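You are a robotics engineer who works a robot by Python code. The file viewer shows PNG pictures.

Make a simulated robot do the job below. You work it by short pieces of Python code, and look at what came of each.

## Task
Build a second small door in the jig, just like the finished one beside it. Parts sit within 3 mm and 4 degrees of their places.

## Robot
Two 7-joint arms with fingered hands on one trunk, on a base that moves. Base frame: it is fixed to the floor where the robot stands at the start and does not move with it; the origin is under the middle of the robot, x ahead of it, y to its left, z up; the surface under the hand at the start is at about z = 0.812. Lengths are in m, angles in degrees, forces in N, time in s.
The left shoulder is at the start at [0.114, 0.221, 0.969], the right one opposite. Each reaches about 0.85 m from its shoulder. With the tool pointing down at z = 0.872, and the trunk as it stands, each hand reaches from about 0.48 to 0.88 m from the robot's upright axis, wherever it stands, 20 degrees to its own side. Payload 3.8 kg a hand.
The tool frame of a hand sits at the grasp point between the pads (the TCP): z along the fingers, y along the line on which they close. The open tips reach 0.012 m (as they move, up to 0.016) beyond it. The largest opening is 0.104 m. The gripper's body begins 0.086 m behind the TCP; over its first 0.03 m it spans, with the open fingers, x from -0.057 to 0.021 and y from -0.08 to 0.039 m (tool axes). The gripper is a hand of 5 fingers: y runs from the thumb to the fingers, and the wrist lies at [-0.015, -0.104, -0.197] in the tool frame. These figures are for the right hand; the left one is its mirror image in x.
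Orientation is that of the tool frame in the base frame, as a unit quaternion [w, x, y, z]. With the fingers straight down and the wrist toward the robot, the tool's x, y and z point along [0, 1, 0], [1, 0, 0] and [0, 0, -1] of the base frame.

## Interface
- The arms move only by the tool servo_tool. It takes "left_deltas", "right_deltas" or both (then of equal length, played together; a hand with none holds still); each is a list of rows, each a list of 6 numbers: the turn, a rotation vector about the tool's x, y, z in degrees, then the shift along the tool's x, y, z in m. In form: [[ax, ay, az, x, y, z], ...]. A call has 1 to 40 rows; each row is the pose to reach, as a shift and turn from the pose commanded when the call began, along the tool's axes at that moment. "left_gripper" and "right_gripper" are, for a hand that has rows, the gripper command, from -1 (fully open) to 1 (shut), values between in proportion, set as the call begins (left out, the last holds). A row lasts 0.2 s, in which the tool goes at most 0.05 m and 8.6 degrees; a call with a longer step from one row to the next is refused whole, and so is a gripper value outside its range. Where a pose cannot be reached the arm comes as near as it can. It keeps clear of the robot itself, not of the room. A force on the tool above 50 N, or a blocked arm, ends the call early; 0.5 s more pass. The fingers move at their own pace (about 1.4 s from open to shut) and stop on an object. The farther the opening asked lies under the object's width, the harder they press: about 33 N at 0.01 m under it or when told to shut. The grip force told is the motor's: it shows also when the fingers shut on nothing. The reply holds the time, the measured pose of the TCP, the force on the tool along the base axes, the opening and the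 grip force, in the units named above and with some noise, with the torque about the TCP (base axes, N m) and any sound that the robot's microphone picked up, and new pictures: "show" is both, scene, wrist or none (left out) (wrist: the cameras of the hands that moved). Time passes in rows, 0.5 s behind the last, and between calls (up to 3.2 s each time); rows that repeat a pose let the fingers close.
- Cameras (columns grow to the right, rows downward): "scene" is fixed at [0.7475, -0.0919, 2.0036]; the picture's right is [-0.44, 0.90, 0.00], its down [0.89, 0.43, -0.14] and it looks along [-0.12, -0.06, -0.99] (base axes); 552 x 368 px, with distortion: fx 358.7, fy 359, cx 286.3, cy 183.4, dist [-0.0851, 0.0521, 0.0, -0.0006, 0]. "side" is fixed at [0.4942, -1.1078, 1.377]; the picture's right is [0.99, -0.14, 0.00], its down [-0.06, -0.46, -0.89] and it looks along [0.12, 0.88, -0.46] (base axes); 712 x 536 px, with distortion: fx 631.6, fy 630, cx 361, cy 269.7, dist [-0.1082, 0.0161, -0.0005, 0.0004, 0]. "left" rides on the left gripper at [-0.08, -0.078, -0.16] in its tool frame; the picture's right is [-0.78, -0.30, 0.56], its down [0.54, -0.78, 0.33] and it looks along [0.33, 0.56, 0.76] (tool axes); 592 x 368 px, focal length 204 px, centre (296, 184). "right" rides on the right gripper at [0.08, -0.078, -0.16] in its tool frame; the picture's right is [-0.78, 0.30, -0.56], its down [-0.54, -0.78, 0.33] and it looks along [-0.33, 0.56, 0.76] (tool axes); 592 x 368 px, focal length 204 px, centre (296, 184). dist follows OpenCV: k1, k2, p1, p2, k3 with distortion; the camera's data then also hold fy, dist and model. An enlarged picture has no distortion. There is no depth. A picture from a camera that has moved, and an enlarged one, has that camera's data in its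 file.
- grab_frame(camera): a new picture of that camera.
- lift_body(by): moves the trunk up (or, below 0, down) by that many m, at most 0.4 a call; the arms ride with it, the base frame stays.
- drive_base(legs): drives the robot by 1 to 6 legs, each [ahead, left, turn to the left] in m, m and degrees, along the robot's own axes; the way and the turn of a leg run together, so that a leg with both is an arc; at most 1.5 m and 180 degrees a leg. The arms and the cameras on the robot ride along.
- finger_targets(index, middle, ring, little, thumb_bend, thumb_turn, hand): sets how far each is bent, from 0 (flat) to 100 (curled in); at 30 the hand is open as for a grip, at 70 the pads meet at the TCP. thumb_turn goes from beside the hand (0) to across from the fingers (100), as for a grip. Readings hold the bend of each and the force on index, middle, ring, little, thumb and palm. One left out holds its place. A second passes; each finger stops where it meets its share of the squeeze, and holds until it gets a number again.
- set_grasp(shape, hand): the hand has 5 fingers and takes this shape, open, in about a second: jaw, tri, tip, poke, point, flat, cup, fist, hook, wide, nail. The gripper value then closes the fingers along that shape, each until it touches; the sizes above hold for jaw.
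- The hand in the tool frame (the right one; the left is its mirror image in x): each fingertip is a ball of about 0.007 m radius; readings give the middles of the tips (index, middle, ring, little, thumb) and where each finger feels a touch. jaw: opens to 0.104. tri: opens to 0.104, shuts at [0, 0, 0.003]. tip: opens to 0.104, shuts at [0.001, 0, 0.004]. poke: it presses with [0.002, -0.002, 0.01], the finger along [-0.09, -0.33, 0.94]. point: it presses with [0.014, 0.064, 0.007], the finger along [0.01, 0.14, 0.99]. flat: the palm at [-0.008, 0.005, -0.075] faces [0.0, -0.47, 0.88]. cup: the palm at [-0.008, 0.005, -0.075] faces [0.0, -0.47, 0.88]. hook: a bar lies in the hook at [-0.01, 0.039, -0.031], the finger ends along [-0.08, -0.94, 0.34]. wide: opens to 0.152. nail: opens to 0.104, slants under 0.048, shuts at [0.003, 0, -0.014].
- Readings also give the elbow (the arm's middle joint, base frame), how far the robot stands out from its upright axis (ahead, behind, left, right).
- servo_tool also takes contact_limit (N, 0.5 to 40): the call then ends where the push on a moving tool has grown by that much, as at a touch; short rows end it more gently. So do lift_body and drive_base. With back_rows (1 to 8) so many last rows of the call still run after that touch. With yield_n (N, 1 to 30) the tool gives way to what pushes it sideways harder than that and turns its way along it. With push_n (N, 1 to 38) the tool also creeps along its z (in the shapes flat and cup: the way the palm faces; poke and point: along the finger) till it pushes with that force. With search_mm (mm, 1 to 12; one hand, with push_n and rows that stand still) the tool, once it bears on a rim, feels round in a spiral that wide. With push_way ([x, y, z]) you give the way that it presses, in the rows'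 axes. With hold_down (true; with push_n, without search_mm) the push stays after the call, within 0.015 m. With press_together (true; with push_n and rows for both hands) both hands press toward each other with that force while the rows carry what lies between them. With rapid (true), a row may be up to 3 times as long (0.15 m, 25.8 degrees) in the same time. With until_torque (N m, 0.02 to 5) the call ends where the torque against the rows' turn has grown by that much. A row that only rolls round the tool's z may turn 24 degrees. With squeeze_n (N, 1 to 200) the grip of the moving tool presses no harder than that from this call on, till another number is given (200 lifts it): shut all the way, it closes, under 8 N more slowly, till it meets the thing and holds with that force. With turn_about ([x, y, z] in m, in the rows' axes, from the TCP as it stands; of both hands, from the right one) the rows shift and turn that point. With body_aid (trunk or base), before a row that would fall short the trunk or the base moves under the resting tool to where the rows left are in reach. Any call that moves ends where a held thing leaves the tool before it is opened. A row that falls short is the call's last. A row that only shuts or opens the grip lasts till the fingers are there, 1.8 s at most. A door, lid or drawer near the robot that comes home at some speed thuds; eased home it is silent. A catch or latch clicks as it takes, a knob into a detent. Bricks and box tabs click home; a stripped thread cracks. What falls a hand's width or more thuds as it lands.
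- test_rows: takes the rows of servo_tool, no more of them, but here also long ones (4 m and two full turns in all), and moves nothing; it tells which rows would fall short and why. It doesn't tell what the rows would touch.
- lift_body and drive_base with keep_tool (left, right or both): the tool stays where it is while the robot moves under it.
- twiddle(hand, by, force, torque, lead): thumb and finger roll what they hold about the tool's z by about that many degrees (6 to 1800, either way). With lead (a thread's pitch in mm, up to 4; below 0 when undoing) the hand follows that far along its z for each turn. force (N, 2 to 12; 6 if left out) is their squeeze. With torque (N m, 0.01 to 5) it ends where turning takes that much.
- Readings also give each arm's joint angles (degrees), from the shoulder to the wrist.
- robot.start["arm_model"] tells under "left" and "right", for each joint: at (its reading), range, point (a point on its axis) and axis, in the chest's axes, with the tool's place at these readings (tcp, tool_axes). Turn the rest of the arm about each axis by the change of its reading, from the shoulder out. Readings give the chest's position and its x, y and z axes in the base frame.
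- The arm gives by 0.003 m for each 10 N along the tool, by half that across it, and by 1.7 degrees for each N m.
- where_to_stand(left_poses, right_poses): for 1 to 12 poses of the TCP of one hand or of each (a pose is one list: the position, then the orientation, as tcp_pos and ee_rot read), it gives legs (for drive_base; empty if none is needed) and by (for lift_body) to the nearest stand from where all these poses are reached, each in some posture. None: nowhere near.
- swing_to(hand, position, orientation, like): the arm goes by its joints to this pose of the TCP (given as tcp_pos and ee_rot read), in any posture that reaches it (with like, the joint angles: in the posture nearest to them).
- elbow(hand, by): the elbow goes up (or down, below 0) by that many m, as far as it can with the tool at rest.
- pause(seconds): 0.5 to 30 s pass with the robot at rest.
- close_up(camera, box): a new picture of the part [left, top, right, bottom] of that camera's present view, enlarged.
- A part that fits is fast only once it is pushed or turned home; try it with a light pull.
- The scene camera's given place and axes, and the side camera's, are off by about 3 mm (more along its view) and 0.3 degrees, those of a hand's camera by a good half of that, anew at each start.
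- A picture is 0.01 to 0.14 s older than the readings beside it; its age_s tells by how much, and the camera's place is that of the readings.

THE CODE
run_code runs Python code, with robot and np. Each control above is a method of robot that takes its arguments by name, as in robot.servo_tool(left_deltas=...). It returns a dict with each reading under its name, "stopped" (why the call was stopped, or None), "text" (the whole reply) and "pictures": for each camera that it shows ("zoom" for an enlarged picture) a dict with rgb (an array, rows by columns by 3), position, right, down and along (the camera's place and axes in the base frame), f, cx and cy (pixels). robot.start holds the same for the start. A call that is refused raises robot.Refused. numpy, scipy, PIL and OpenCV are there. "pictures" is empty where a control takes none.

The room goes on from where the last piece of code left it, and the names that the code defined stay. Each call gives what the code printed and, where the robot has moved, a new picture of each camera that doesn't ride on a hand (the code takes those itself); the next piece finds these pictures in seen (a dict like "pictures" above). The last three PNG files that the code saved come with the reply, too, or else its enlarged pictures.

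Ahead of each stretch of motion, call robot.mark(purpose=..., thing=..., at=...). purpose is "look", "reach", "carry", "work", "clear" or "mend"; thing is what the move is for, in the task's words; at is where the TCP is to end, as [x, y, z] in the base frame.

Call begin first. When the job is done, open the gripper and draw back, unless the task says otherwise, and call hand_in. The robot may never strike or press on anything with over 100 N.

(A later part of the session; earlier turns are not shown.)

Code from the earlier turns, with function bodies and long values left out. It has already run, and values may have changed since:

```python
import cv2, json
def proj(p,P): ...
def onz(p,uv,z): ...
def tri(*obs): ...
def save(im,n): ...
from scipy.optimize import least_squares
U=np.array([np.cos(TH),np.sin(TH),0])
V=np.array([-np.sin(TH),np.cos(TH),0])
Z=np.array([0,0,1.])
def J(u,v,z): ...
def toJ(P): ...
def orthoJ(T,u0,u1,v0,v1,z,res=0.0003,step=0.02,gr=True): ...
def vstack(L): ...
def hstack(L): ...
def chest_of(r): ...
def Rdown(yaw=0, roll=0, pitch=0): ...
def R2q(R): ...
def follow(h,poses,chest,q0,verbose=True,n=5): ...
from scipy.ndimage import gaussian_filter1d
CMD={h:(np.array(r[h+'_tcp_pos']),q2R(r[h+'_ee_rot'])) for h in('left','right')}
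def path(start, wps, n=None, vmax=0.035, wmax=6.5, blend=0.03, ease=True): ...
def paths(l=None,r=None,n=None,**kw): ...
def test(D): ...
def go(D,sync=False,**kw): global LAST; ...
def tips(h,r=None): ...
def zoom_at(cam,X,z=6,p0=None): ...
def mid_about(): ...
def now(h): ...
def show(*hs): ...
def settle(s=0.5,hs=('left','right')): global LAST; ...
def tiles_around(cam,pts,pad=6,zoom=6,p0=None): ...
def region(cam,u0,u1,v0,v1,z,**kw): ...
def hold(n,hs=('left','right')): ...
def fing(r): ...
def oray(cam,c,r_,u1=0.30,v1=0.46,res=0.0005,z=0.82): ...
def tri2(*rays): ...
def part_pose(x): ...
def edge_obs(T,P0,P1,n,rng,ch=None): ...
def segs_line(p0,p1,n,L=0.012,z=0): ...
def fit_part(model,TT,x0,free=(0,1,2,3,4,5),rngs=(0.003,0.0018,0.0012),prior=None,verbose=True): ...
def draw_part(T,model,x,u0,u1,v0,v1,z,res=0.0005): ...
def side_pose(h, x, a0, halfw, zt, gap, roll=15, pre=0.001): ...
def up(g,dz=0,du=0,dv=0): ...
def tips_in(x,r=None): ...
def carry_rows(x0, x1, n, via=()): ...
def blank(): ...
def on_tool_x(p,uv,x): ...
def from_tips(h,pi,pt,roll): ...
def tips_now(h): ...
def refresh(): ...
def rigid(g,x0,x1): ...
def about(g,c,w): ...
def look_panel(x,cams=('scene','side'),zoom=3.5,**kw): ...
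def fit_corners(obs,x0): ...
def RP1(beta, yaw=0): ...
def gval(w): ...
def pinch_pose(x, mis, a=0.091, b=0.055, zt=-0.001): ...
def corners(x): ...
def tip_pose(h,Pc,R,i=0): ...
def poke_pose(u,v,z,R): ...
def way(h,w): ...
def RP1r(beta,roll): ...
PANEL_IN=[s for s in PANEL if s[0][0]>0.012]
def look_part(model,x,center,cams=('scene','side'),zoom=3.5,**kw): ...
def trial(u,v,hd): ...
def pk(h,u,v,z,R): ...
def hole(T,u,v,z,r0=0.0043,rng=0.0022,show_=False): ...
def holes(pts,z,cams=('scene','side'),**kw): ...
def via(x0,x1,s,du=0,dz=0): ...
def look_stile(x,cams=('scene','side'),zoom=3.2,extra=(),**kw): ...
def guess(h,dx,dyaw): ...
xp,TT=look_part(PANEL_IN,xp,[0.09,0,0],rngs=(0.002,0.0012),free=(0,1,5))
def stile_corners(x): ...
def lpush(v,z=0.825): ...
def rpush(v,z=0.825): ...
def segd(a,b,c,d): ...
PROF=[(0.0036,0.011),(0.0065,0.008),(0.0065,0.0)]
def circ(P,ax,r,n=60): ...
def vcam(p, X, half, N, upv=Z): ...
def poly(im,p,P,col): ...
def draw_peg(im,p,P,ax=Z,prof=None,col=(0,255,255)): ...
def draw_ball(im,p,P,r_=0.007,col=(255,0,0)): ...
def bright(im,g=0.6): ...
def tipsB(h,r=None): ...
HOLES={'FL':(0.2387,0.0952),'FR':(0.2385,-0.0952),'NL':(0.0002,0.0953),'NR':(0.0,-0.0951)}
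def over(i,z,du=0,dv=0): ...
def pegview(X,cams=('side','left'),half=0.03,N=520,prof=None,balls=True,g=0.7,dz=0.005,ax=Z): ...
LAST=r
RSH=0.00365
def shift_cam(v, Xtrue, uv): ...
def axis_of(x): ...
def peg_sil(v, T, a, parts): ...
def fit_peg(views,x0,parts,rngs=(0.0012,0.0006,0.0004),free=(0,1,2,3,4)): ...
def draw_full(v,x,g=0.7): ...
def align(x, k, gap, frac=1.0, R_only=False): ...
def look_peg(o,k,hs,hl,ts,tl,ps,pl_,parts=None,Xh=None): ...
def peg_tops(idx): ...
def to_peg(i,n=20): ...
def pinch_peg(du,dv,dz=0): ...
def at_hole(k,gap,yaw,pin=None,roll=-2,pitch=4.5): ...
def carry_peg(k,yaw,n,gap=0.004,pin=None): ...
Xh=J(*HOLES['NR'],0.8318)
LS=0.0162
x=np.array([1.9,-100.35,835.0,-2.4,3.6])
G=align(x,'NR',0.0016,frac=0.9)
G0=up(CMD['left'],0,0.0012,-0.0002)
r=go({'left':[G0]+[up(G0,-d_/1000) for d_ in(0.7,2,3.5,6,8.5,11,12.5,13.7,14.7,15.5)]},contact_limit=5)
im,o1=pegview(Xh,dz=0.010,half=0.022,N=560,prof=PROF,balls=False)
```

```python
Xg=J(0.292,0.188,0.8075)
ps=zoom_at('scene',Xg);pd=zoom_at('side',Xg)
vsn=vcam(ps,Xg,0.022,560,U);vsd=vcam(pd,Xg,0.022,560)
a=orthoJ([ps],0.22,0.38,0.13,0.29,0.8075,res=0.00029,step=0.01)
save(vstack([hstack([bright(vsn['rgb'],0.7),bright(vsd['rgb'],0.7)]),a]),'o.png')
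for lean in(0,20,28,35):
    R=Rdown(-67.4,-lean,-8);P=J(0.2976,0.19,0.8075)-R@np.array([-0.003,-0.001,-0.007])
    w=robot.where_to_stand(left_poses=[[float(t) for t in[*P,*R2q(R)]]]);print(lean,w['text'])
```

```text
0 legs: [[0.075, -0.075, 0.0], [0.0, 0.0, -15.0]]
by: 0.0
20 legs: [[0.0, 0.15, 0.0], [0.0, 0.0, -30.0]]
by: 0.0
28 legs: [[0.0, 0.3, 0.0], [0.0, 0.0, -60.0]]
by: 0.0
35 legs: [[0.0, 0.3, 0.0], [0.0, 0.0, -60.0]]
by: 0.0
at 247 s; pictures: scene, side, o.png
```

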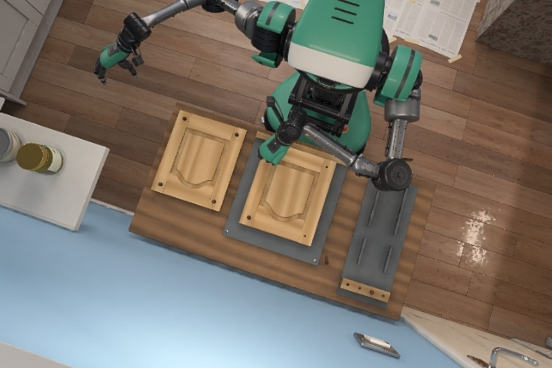

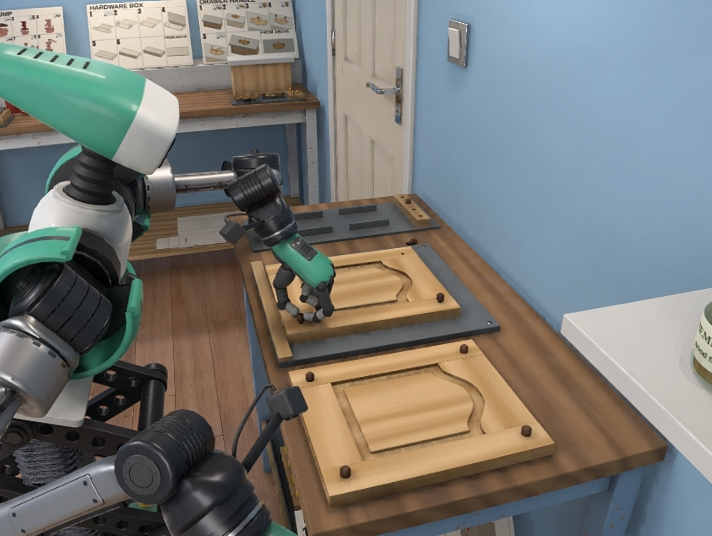

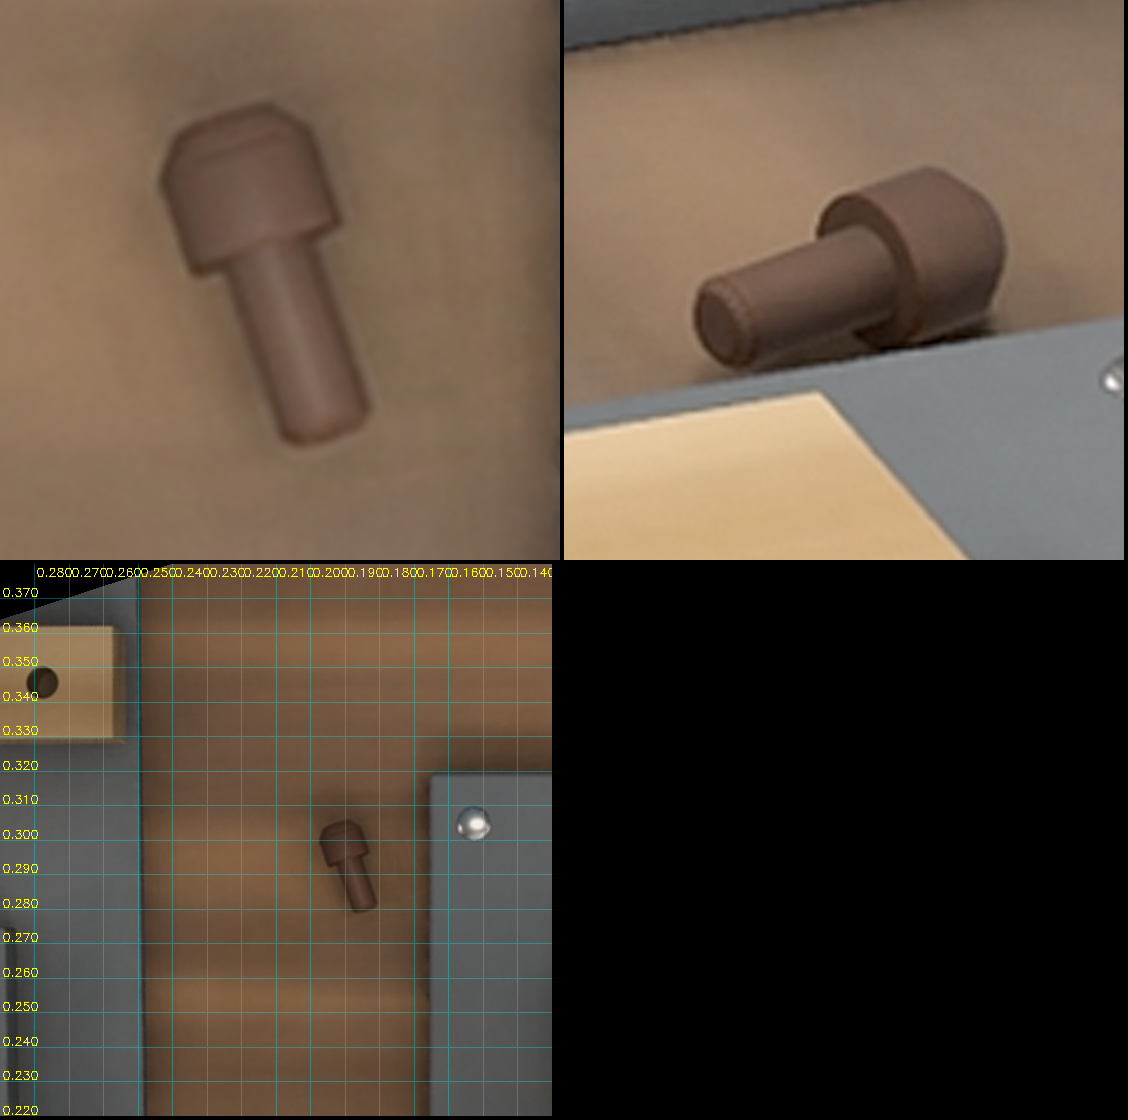

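```python
Xt,e1=tri((vsn,(327,427)),(vsd,(719-564,324)));Xu,e2=tri((vsn,(267,249)),(vsd,(868-564,270)))
a_=toJ(Xu)-toJ(Xt);az=np.degrees(np.arctan2(a_[1],a_[0]));print(toJ(Xt)*1000,e1,toJ(Xu)*1000,e2,az,np.linalg.norm(a_))
Xu=onz(vsn,(267,249),0.8076);Xt=onz(vsn,(327,427),0.8076);Xo=onz(vsn,(226,121),0.8076)
A_=(Xo-Xt)/np.linalg.norm(Xo-Xt);az=np.degrees(np.arctan2(A_@V,A_@U));print('az',az,np.linalg.norm(Xo-Xt),np.linalg.norm(Xu-Xt))
C=Xu+0.0038*A_;print('head centre',toJ(C)*1000)
NC=np.array([-0.003,-0.0008,-0.0062])
def nail_at(X,R): return X-R@NC,R
ch=chest_of(LAST);ql=LAST['left_joint angles']
for pitch in(-6,0):
    G=nail_at(C-0.001*Z,Rdown(az-90,0,pitch))
    G0=CMD['left'];D1=[up(G0,0.001),up(G0,0.004),up(G0,0.012)]
    D2=path(D1[-1],[up(G0,0.04),up(G,0.06,-0.015,-0.015),up(G,0.03),G],n=18,blend=0.015)
    test({'left':D1+D2})
    q=follow('left',[('pick1',*G)],ch,ql,n=10)
for u,v in[(0.13,0.0),(0.16,0.03),(0.18,0.02),(0.24,0.03)]:
  for yaw in(0,-20):
    q2=follow('left',[('set %.2f %.2f %d'%(u,v,yaw),*nail_at(J(u,v,0.837),Rdown(yaw))),('lean',*nail_at(J(u,v,0.837),Rdown(yaw,-40))),('FL',*nail_at(J(*HOLES['FL'],0.853),Rdown(yaw-20,50)))],ch,q,n=10)
print(xp)
```

```text
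[280.2916 184.315  807.245 ] [0.00011883680735534126, 0.00011883680735528792] [294.4211 188.9851 807.4854] [1.935151090202643e-05, 1.9351510902022092e-05] 18.28990797656237 0.014883207588451911
az 18.371436229989826 0.02538485392366471 0.014788851440696632
head centre [298.0052 190.1751 807.6   ]
every row is in reach
left fingertips at the last pose, as now bent (base frame): [[0.776, 0.061, 0.815], [0.779, 0.082, 0.856], [0.791, 0.093, 0.863], [0.802, 0.098, 0.868], [0.766, 0.082, 0.814]]
l pick1 err 0.0/0.0 [ 97  36 -55  54 100 -79 -56] elbow [-0.04  0.37  0.92] sw 0.580
every row is in reach
left fingertips at the last pose, as now bent (base frame): [[0.776, 0.061, 0.814], [0.781, 0.077, 0.857], [0.794, 0.087, 0.864], [0.805, 0.093, 0.869], [0.766, 0.081, 0.815]]
l pick1 err 0.0/0.0 [100  33 -58  52  96 -81 -54] elbow [-0.03  0.36  0.93] sw 0.584
l set 0.13 0.00 0 err 0.0/0.0 [ 100   28  -69  113   49 -102   76] elbow [-0.02  0.33  0.93] sw 0.392
l lean err 0.0/0.0 [ 78  48 -54 126  50 -65  87] elbow [-0.1   0.42  0.87] sw 0.337
l FL err 0.0/0.0 [ 113   25  -89   98   33 -100   31] elbow [-0.02  0.31  0.98] sw 0.454
l set 0.13 0.00 -20 err 0.0/0.0 [ 99  34 -68 115  55 -89  57] elbow [-0.04  0.36  0.93] sw 0.385
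l lean err 0.0/0.0 [ 79  48 -52 115  75 -57  55] elbow [-0.1   0.42  0.87] sw 0.383
l FL err 0.0/0.0 [107  36 -83 109  30 -85  17] elbow [-0.04  0.37  0.96] sw 0.409
l set 0.16 0.03 0 err 0.0/0.0 [100  32 -68 111  49 -98  71] elbow [-0.03  0.35  0.93] sw 0.402
l lean err 0.0/0.0 [ 78  51 -53 121  56 -60  80] elbow [-0.11  0.43  0.88] sw 0.360
l FL err 0.0/0.0 [ 113   25  -89   98   33 -100   31] elbow [-0.02  0.31  0.98] sw 0.454
l set 0.16 0.03 -20 err 0.0/0.0 [ 99  37 -67 111  57 -85  51] elbow [-0.05  0.37  0.93] sw 0.399
l lean err 0.0/0.0 [ 79  49 -52 109  81 -56  46] elbow [-0.1   0.43  0.88] sw 0.408
l FL err 0.0/0.0 [107  36 -82 109  30 -85  17] elbow [-0.04  0.37  0.96] sw 0.409
l set 0.18 0.02 0 err 0.0/0.0 [101  29 -69 105  49 -96  69] elbow [-0.03  0.34  0.93] sw 0.424
l lean err 0.0/0.0 [ 80  47 -54 116  56 -60  78] elbow [-0.1   0.42  0.87] sw 0.381
l FL err 0.0/0.0 [ 113   25  -89   98   33 -100   31] elbow [-0.02  0.31  0.98] sw 0.454
l set 0.18 0.02 -20 err 0.0/0.0 [100  34 -67 106  56 -84  49] elbow [-0.04  0.36  0.93] sw 0.421
l lean err 0.0/0.0 [ 81  45 -52 104  81 -57  44] elbow [-0.09  0.41  0.87] sw 0.429
l FL err 0.0/0.0 [107  36 -83 109  30 -85  17] elbow [-0.04  0.37  0.96] sw 0.409
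l set 0.24 0.03 0 err 0.0/0.0 [103  27 -70  92  49 -89  61] elbow [-0.02  0.32  0.94] sw 0.474
l lean err 0.0/0.0 [ 83  42 -54 102  61 -57  68] elbow [-0.08  0.4   0.88] sw 0.439
l FL err 0.0/0.0 [ 113   25  -89   98   33 -100   31] elbow [-0.02  0.31  0.98] sw 0.454
l set 0.24 0.03 -20 err 0.0/0.0 [102  31 -68  92  58 -78  40] elbow [-0.03  0.34  0.94] sw 0.474
l lean err 0.0/0.0 [ 85  38 -52  88  85 -59  33] elbow [-0.06  0.38  0.88] sw 0.488
l FL err 0.0/0.0 [108  36 -83 109  30 -85  17] elbow [-0.04  0.37  0.96] sw 0.409
[ 0.0167  0.0009  0.8253  0.      0.     -0.0781]
at 247 s; pictures: scene, side
```

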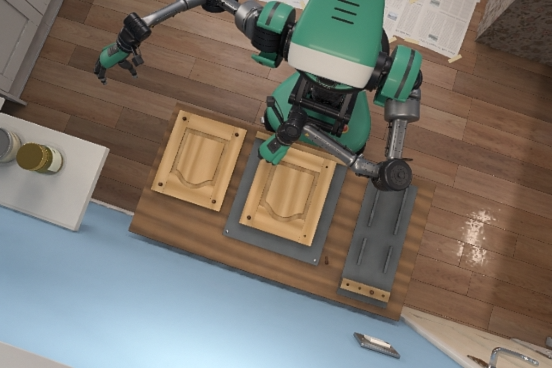

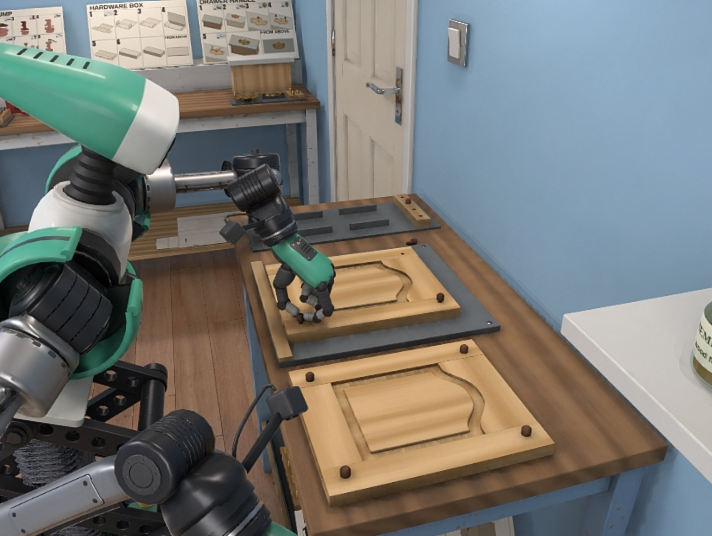

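```python
LS=0.015
FULL=[(0.0036,0.011),(0.0065,0.008),(0.0065,0.0),(RSH,-LS+0.0008),(RSH-0.0008,-LS)]
G=nail_at(C-0.001*Z,Rdown(az-90,0,-6));GP1=G
G0=CMD['left'];D1=[up(G0,0.001),up(G0,0.004),up(G0,0.012)]
H=up(G,0.013)
D2=path(D1[-1],[up(G0,0.04),up(G,0.068,-0.015,-0.015),up(G,0.035),H],n=17,blend=0.015)
robot.mark(purpose='mend',thing='fallen first peg: pinch its head',at=[float(x) for x in G[0]])
r=go({'left':D1+D2},left_gripper=gval(0.018))
print(r['left_fingertips']);print(tips('left'))
im,o1=pegview(Xu,dz=0.010,half=0.032,N=560,prof=FULL,ax=A_);save(im,'o.png')
print('target',np.round(toJ(H[0])*1000,1))
```

```text
t 250.9 stopped: None
l J [299.9 190.6 813.9] ypr [-71.7   0.   -5.9] F [-0.  -0.9  0.4] M [-0.01  0.    0.02] open 0.0182 ff [0.1, 0.1, 0.1, 0.0, 0.0, 0.1] q [ 96  35 -52  55  97 -81 -55] elb [-0.04  0.37  0.92]
{"left joints allow a turn about the tool's z of": [20.0, -170.0]}
[[-0.0026, 0.0155, -0.0147], [0.009, -0.0036, -0.0471], [0.0252, -0.0065, -0.0553], [0.0369, -0.0081, -0.0618], [-0.0023, -0.0172, -0.0151]]
[[301.8116 176.5509 830.1119]
 [305.8127 201.3796 860.3882]
 [320.0245 209.9914 868.2592]
 [330.4235 215.8001 874.5694]
 [291.8968 207.5747 827.1524]]
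now [300.1 189.3 813.1] [-71.8   0.1  -5.8]
zoom [300.1 189.3 813.1]
target [301.3 189.8 813.5]
at 251 s; pictures: scene, side, o.png
```

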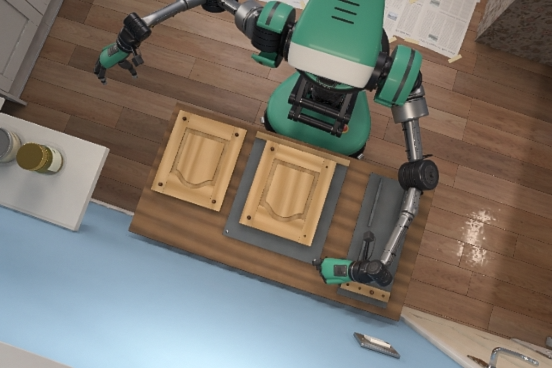

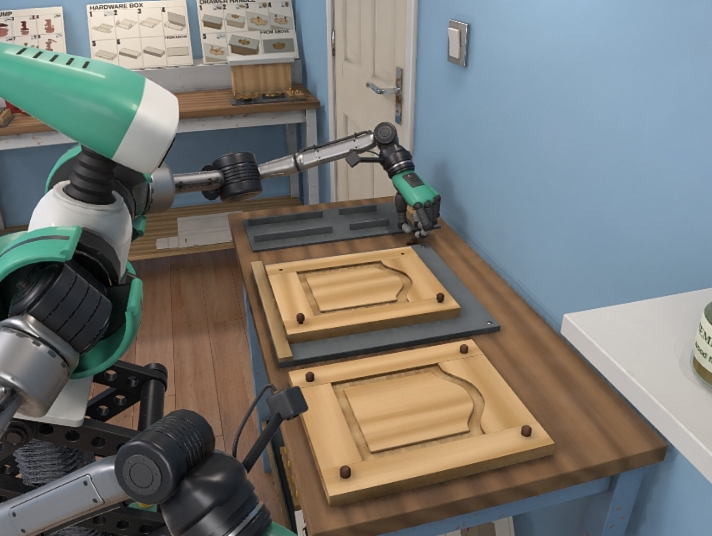

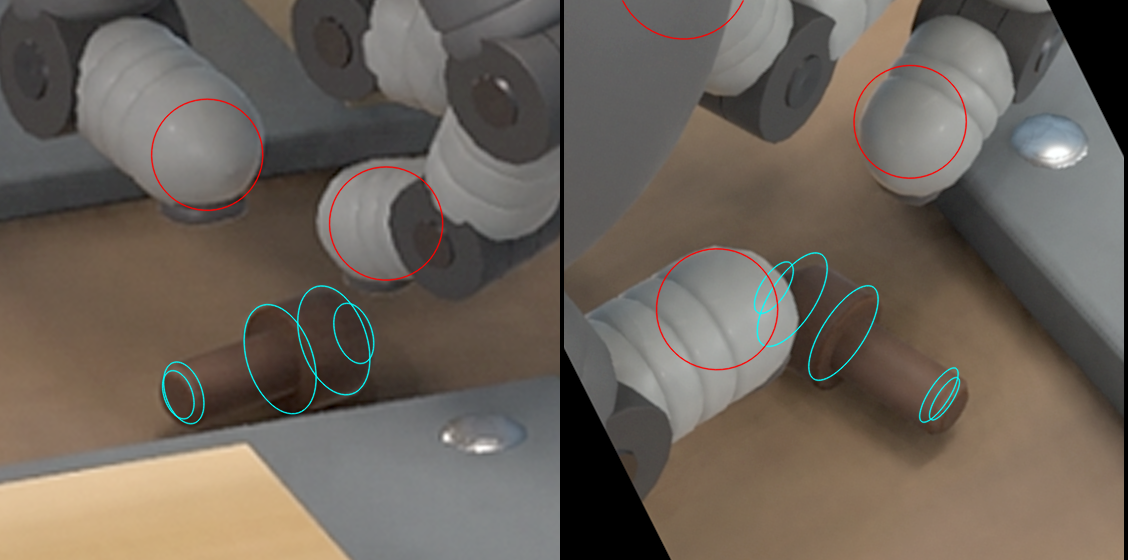

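```python
G=up(CMD['left'],-0.0136,0.0024,0.0004)
r=go({'left':[up(G,0.0105,-0.0008),up(G,0.006),up(G,0.002),G]},contact_limit=2.5)
print(r['left_fingertips']);print(tips('left'))
im,o1=pegview(Xu,dz=0.004,half=0.028,N=560,prof=FULL,ax=A_);save(im,'o.png')
```

```text
t 252.2 stopped: None
l J [302.5 191.5 800.4] ypr [-71.7   0.   -5.9] F [-0.6 -0.4 -0.3] M [-0.04 -0.01 -0.03] open 0.0182 ff [0.1, 0.1, 0.0, 0.0, 0.1, 0.0] q [ 95  34 -52  54  97 -80 -56] elb [-0.04  0.37  0.92]
{"left joints allow a turn about the tool's z of": [20.0, -170.0]}
[[-0.0026, 0.0155, -0.0147], [0.009, -0.0036, -0.0471], [0.0252, -0.0065, -0.0553], [0.0369, -0.0081, -0.0618], [-0.0023, -0.0172, -0.0151]]
[[304.3675 177.5087 816.6119]
 [308.3686 202.3374 846.8882]
 [322.5804 210.9492 854.7592]
 [332.9794 216.7579 861.0694]
 [294.4527 208.5325 813.6524]]
now [304.6 189.5 800.3] [-71.7   0.2  -5.7]
zoom [304.6 189.5 800.3]
at 252 s; pictures: scene, side, o.png
```

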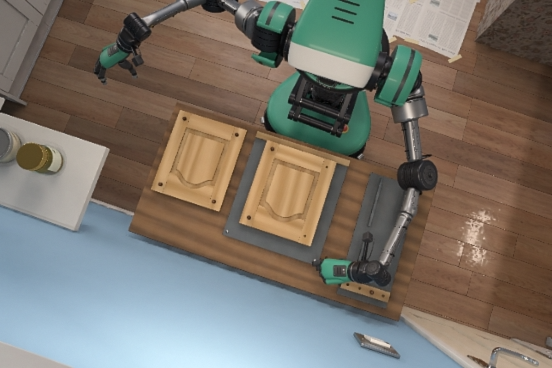

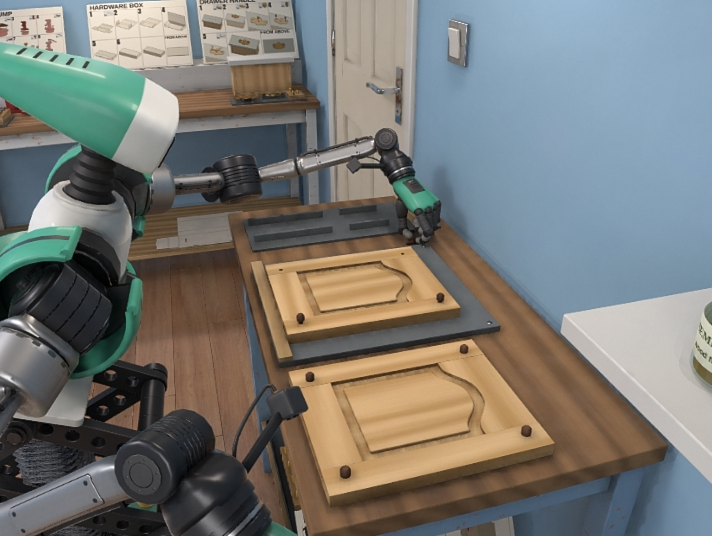

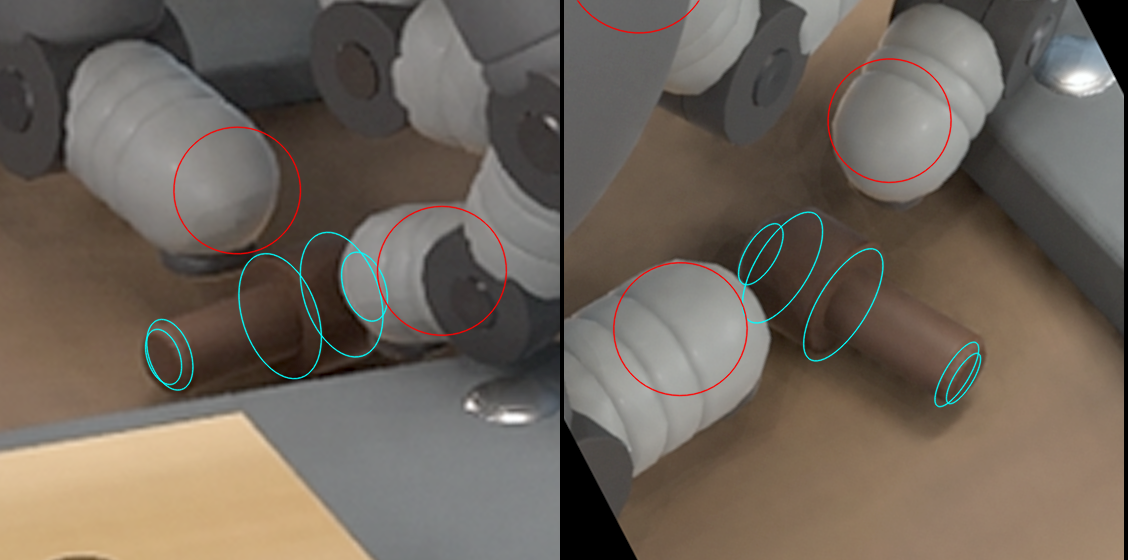

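```python
def fit_ball(v,c0,r0,a0,a1):
    # circle fit to a light fingertip's outline between picture angles a0..a1 (deg, 0=right, 90=down)
    c=np.array(c0,float);g_=cv2.cvtColor(v['rgb'],cv2.COLOR_RGB2LAB).astype(np.float32)
    for rng in(14,7):
        t=np.radians(np.linspace(a0,a1,40));o=np.arange(r0-rng,r0+rng,0.5)
        xs=(c[0]+np.cos(t)[:,None]*o).astype(np.float32);ys=(c[1]+np.sin(t)[:,None]*o).astype(np.float32)
        I=cv2.remap(g_,xs,ys,cv2.INTER_LINEAR);g=gaussian_filter1d(I,3,axis=1,order=1,mode='nearest');g=np.sqrt(g[...,0]**2+9*g[...,1]**2+9*g[...,2]**2)
        k=g.argmax(1);pts=np.stack([xs[np.arange(40),k],ys[np.arange(40),k]],1)
        s=least_squares(lambda x:np.r_[np.linalg.norm(pts-x[:2],axis=1)-x[2],0.5*(x[2]-r0)],[*c,r0],loss='cauchy',f_scale=1.0);c=s.x[:2]
    return np.round(s.x,1)
vs,vl=o1['side'],o1['left']
bs_t=fit_ball(vs,(204,184),74,-40,110);bs_i=fit_ball(vs,(405,272),64,110,250)
bl_t=fit_ball(vl,(690-564,338),78,-110,50);bl_i=fit_ball(vl,(900-564,137),64,40,200)
print(bs_t,bs_i,bl_t,bl_i)
ims=[]
for v,bb in((vs,(bs_t,bs_i)),(vl,(bl_t,bl_i))):
    im=bright(v['rgb'],0.45)
    for b in bb:cv2.circle(im,(int(b[0]),int(b[1])),int(b[2]),(255,0,0),1,cv2.LINE_AA)
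    ims.append(im)
save(hstack(ims),'o.png')
print(proj(vl,Xt),proj(vl,Xu),proj(vs,Xt))
Bt,e1=tri((vs,bs_t[:2]),(vl,bl_t[:2]));Bi,e2=tri((vs,bs_i[:2]),(vl,bl_i[:2]))
B_=np.cross(A_,Z)
for n_,B,e in(('thumb',Bt,e1),('index',Bi,e2)):print(n_,np.round([(B-C)@A_*1e3,(B-C)@B_*1e3,(B-C)[2]*1e3,e[0]*1e3],1))
```

```text
[206.1 181.7  72.9] [407.5 273.6  67.3] [123.4 340.   80.3] [332.8 135.9  65.1]
[397.9398 376.3872] [279.5    304.7046] [165.2887 356.1733]
thumb [  1.2 -17.4   7.3   0.3]
index [ 0.8 15.   9.   0.4]
at 252 s; pictures: o.png
```

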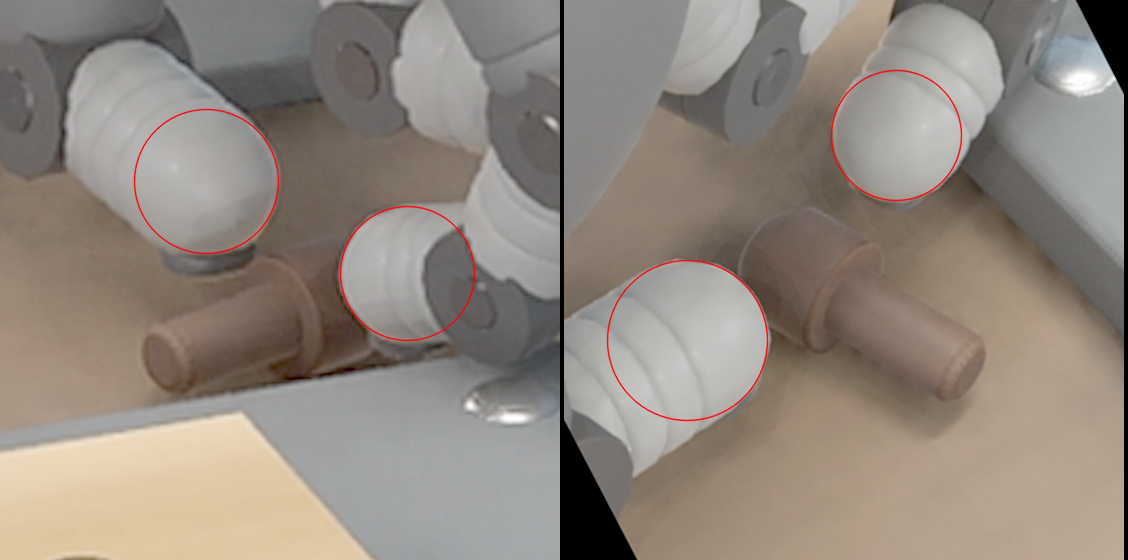

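```python
G=(CMD['left'][0]-0.0012*Z-0.0007*A_,CMD['left'][1])
r=go({'left':[G]*5},left_gripper=1.0,squeeze_n=5)
print(r['left_fingertips'],r['left_finger_force']);print(tips('left'))
im,o1=pegview(Xu,dz=0.004,half=0.024,N=560,prof=0,balls=False,g=0.5);save(im,'o.png')
```

```text
t 253.7 stopped: None
l J [302.7 190.8 800. ] ypr [-71.6   0.3  -5.9] F [ 0.  -0.5  1.9] M [-0.02  0.    0.01] open 0.0083 ff [6.2, 0.1, 0.1, 0.0, 3.7, 0.0] q [ 95  35 -52  54  97 -80 -56] elb [-0.04  0.37  0.92]
{'left_mean force': [0.22, -0.59, 2.72], 'left_touch': [[0.0002, 0.0045, -0.0084], None, None, None, [0.0006, -0.0087, -0.0065]], 'right_mean force': [0.12, -0.41, 0.05], "left joints allow a turn about the tool's z of": [20.0, -170.0]}
[[-0.0029, 0.0099, -0.0143], [0.0082, -0.003, -0.0538], [0.0245, -0.0068, -0.0619], [0.0363, -0.0079, -0.0672], [-0.0023, -0.0134, -0.0145]] 4.9
[[302.5122 181.9257 815.235 ]
 [307.5475 201.4292 853.2367]
 [321.5269 210.9401 860.9736]
 [332.1847 216.2121 866.1847]
 [295.778  204.1305 813.0238]]
now [303.3 190.4 798.3] [-71.7   0.1  -5.8]
zoom [303.3 190.4 798.3]
at 254 s; pictures: scene, side, o.png
```

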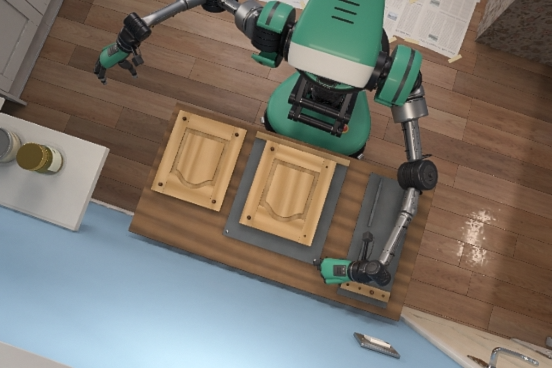

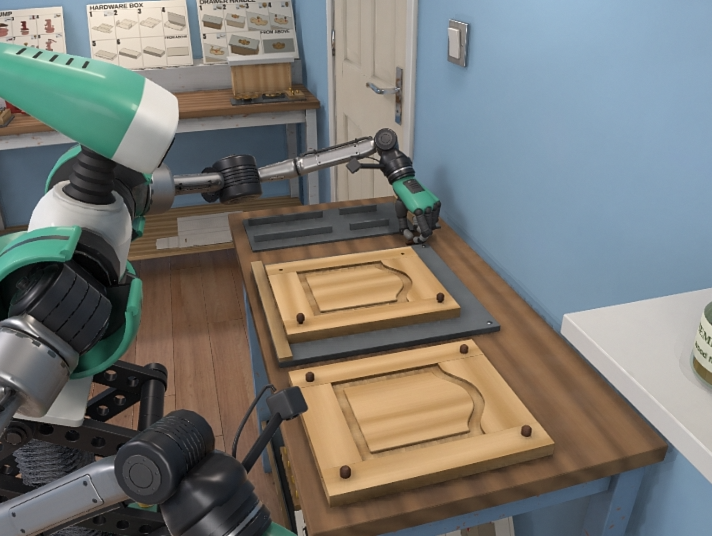

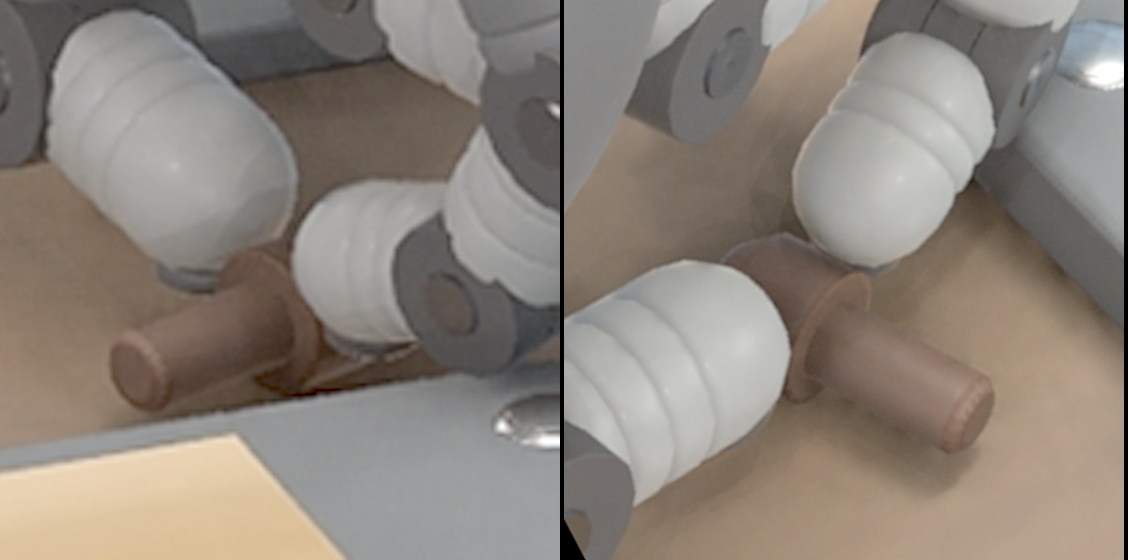

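```python
r=go(paths(l=[up(CMD['left'],0.011)],n=3))
print(r['left_fingertips'],r['left_finger_force']);print(tips('left'))
im,o1=pegview(Xu+0.01*Z,dz=0.002,half=0.024,N=560,prof=0,balls=False,g=0.5);save(im,'o.png')
```

```text
t 254.7 stopped: None
l J [302.5 189.1 809.6] ypr [-71.7   0.   -5.9] F [-0.1 -0.3  0.3] M [-0.04 -0.    0.03] open 0.0082 ff [3.7, 0.1, 0.0, 0.0, 3.9, 0.1] q [ 96  35 -51  54  97 -81 -56] elb [-0.04  0.37  0.93]
{'left_touch': [[-0.0001, 0.0036, -0.0072], None, None, None, [0.0013, -0.0077, -0.0085]], "left joints allow a turn about the tool's z of": [20.0, -170.0]}
[[-0.0045, 0.01, -0.0136], [0.0068, -0.0022, -0.0571], [0.0256, -0.0046, -0.0639], [0.0364, -0.0064, -0.0704], [-0.0023, -0.0134, -0.0145]] 4.7
[[300.8532 179.5838 824.1515]
 [306.354  198.88   866.1774]
 [323.2367 207.6977 872.7092]
 [332.7187 213.4135 878.9981]
 [295.6234 202.4659 822.6457]]
now [303.  188.9 808.9] [-71.8   0.2  -5.8]
zoom [303.  188.9 808.9]
at 255 s; pictures: scene, side, o.png
```

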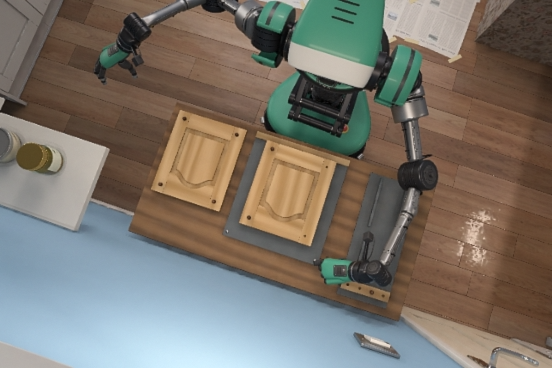

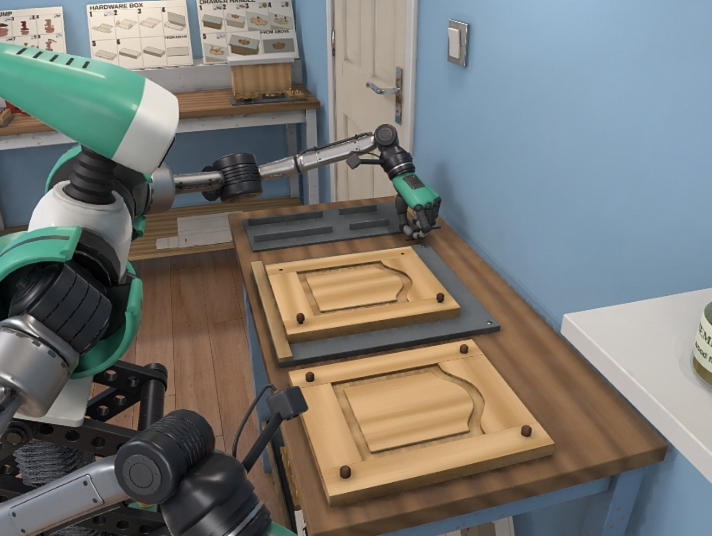

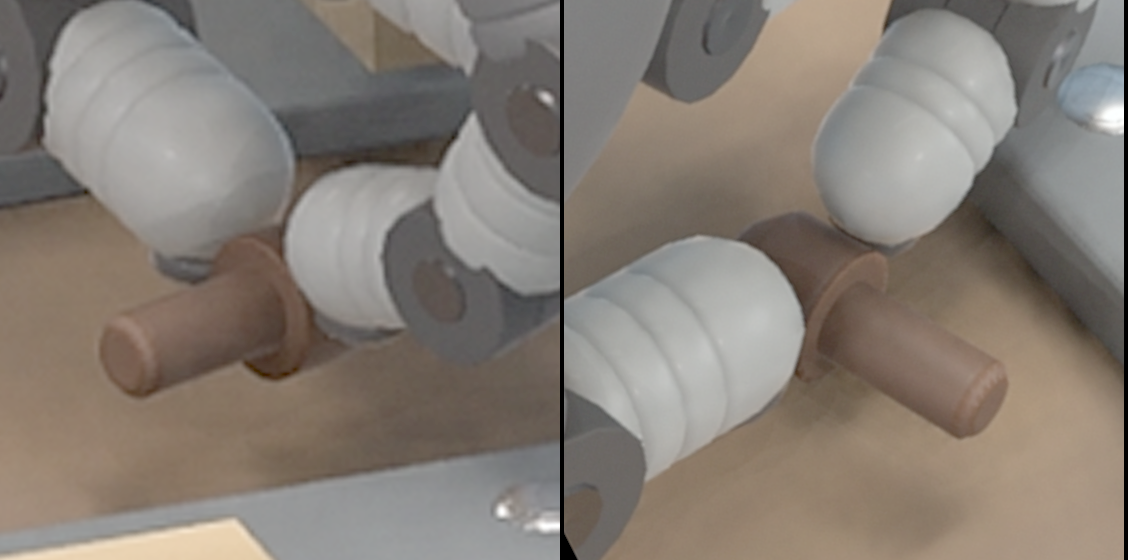

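```python
ims=[];W={}
for nm,(u,v) in(('nr',(0.04,-0.066)),('nl',(0.04,0.066))):
    for cam in('scene','side'):
        p=zoom_at(cam,J(u,v,0.83));W[nm,cam]=vcam(p,J(u,v,0.83),0.012,300,U if cam=='scene' else Z);ims.append(W[nm,cam]['rgb'].copy())
        cv2.drawMarker(ims[-1],(150,150),(0,255,255),0,8)
print(PANEL_IN if len(str(PANEL_IN))<1500 else str(PANEL_IN)[:1500])
save(hstack(ims),'o.png')
```

```text
[(array([0.0153, 0.0878, 0.    ]), array([0.0276, 0.0878, 0.    ]), array([0., 1., 0.])), (array([0.0276, 0.0878, 0.    ]), array([0.0399, 0.0878, 0.    ]), array([0., 1., 0.])), (array([0.0399, 0.0878, 0.    ]), array([0.0521, 0.0878, 0.    ]), array([0., 1., 0.])), (array([0.0521, 0.0878, 0.    ]), array([0.0644, 0.0878, 0.    ]), array([0., 1., 0.])), (array([0.0644, 0.0878, 0.    ]), array([0.0767, 0.0878, 0.    ]), array([0., 1., 0.])), (array([0.0767, 0.0878, 0.    ]), array([0.089 , 0.0878, 0.    ]), array([0., 1., 0.])), (array([0.089 , 0.0878, 0.    ]), array([0.1013, 0.0878, 0.    ]), array([0., 1., 0.])), (array([0.1013, 0.0878, 0.    ]), array([0.1136, 0.0878, 0.    ]), array([0., 1., 0.])), (array([0.1136, 0.0878, 0.    ]), array([0.1259, 0.0878, 0.    ]), array([0., 1., 0.])), (array([0.1259, 0.0878, 0.    ]), array([0.1381, 0.0878, 0.    ]), array([0., 1., 0.])), (array([0.1381, 0.0878, 0.    ]), array([0.1504, 0.0878, 0.    ]), array([0., 1., 0.])), (array([0.1504, 0.0878, 0.    ]), array([0.1627, 0.0878, 0.    ]), array([0., 1., 0.])), (array([0.1627, 0.0878, 0.    ]), array([0.175 , 0.0878, 0.    ]), array([0., 1., 0.])), (array([ 0.0153, -0.0878,  0.    ]), array([ 0.0276, -0.0878,  0.    ]), array([ 0., -1.,  0.])), (array([ 0.0276, -0.0878,  0.    ]), array([ 0.0399, -0.0878,  0.    ]), array([ 0., -1.,  0.])), (array([ 0.0399, -0.0878,  0.    ]),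 array([ 0.0521, -0.0878,  0.    ]), array([ 0., -1.,  0.])), (array([ 0.0521, -0.0878,  0.    ]), array([ 0.0
at 255 s; pictures: o.png
```

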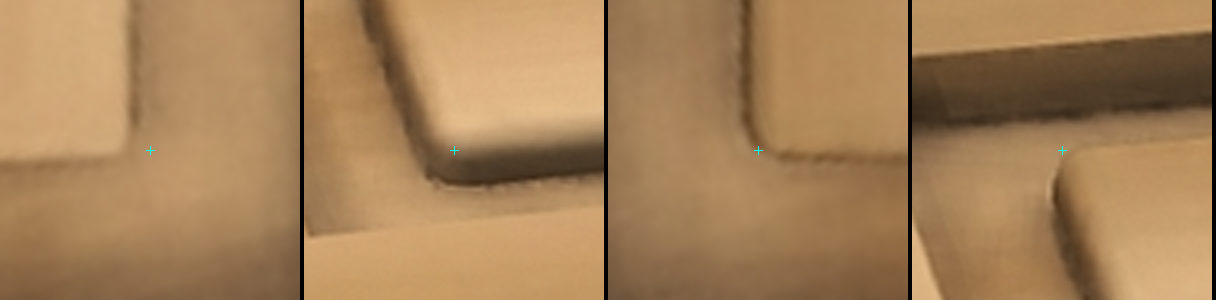

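```python
HC=np.array([0.0005,-0.002,-0.0076])   # head centre in the tool frame
CS=J(0.165,0.0,0.8363);Rs=Rdown(-20,0,0)
S=(CS-Rs@HC+0.003*Z,Rs)
G0=CMD['left']
D=paths(l=[up(G0,0.042),(S[0]+0.022*Z+0.012*U+0.016*V,Rdown(-24,0,-0.5)),S],n=15,blend=0.015);test(D)
robot.mark(purpose='mend',thing='fallen first peg: lay it head-left on the panel for a slanted pinch',at=[float(x) for x in S[0]-0.003*Z])
r=go(D)
As=Rs[:,0]
im,o1=pegview(CS-0.0038*As,cams=('side','left','scene'),dz=0.002,half=0.024,N=420,prof=FULL,ax=As,balls=False,g=0.7);save(im,'o.png')
```

```text
every row is in reach
left fingertips at the last pose, as now bent (base frame): [[0.677, -0.143, 0.844], [0.667, -0.129, 0.887], [0.668, -0.112, 0.894], [0.669, -0.1, 0.901], [0.654, -0.138, 0.845]]
t 258.0 stopped: None
l J [166.1  -1.  830.4] ypr [-20.1   0.   -0.2] F [ 0.7 -0.4  0.3] M [-0.01 -0.01  0.04] open 0.0076 ff [4.5, 0.0, 0.0, 0.0, 4.5, 0.0] q [100  31 -68 108  55 -86  53] elb [-0.03  0.35  0.93]
{'left_touch': [[0.001, 0.0047, -0.0072], None, None, None, [0.0014, -0.0076, -0.0081]], "left joints allow a turn about the tool's z of": [140.0, -140.0]}
now [165.8  -0.1 831.4] [-20.2   0.   -0.1]
zoom [165.8  -0.1 831.4]
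at 258 s; pictures: scene, side, o.png
```

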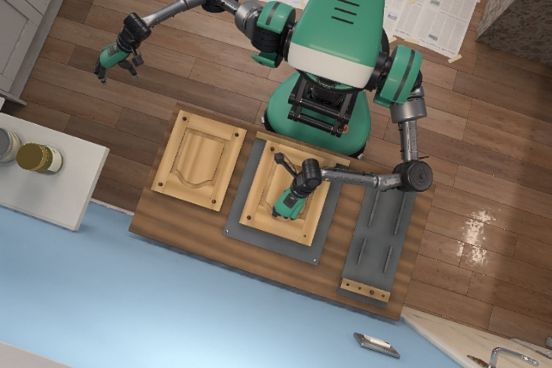

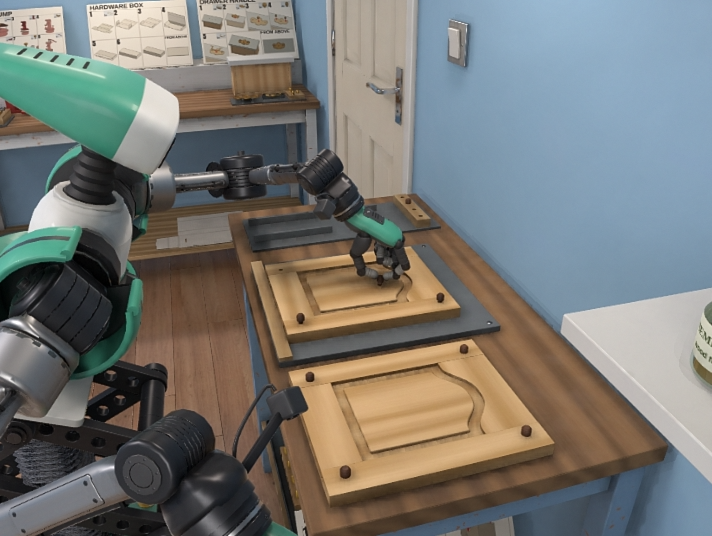

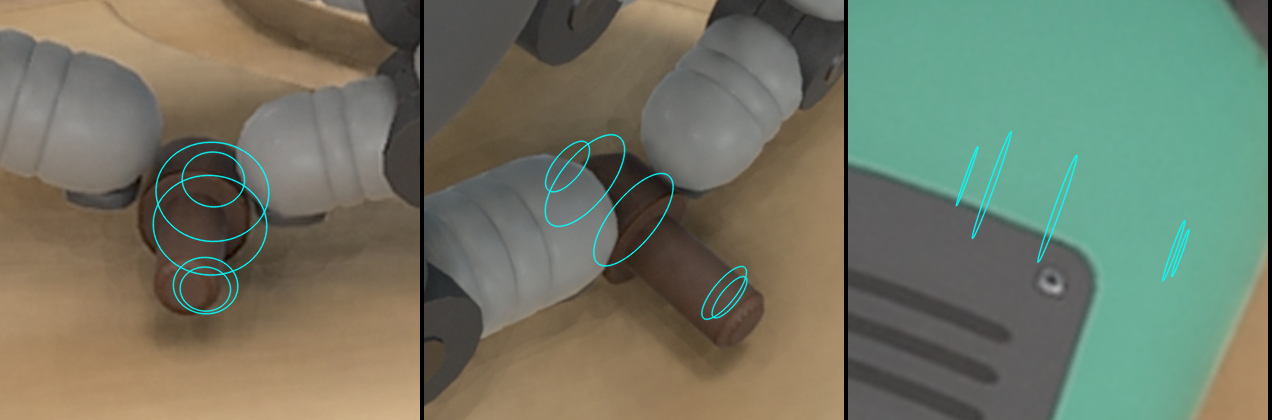

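```python
G0=CMD['left']
r=go({'left':[up(G0,-d_/1000) for d_ in(1.0,1.7,2.3,2.9,3.5,4.0)]},contact_limit=1.5)
print(r['left_fingertips'])
im,o1=pegview(CS-0.0038*As,cams=('side','left'),dz=0.002,half=0.024,N=560,prof=FULL,ax=As,balls=False,g=0.7);save(im,'o.png')
```

```text
t 259.3 stopped: stopped in row 4 (left hand): the force on the tool changed by as much as was asked; the commanded pose now lies on the row's line, as far along as the tool got
l J [165.8  -0.4 830. ] ypr [-20.2   0.   -0.2] F [0.1 0.5 1.3] M [ 0.02  0.01 -0.01] open 0.0068 ff [4.4, 0.0, 0.0, 0.1, 5.1, 0.1] q [100  32 -68 108  55 -86  52] elb [-0.03  0.35  0.93]
{'left_touch': [[0.0007, 0.0044, -0.0071], None, None, None, [0.001, -0.0074, -0.0074]], "left joints allow a turn about the tool's z of": [140.0, -140.0], 'stopped in row 4 (left hand)': "the force on the tool changed by as much as was asked; the commanded pose now lies on the row's line, as far along as the tool got"}
[[-0.0046, 0.0105, -0.0134], [0.0068, -0.0022, -0.0571], [0.0256, -0.0046, -0.0639], [0.0364, -0.0064, -0.0704], [-0.003, -0.0134, -0.0147]]
now [166.1   1.1 829.8] [-20.2   0.1   0. ]
zoom [166.1   1.1 829.8]
at 259 s; pictures: scene, side, o.png
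```

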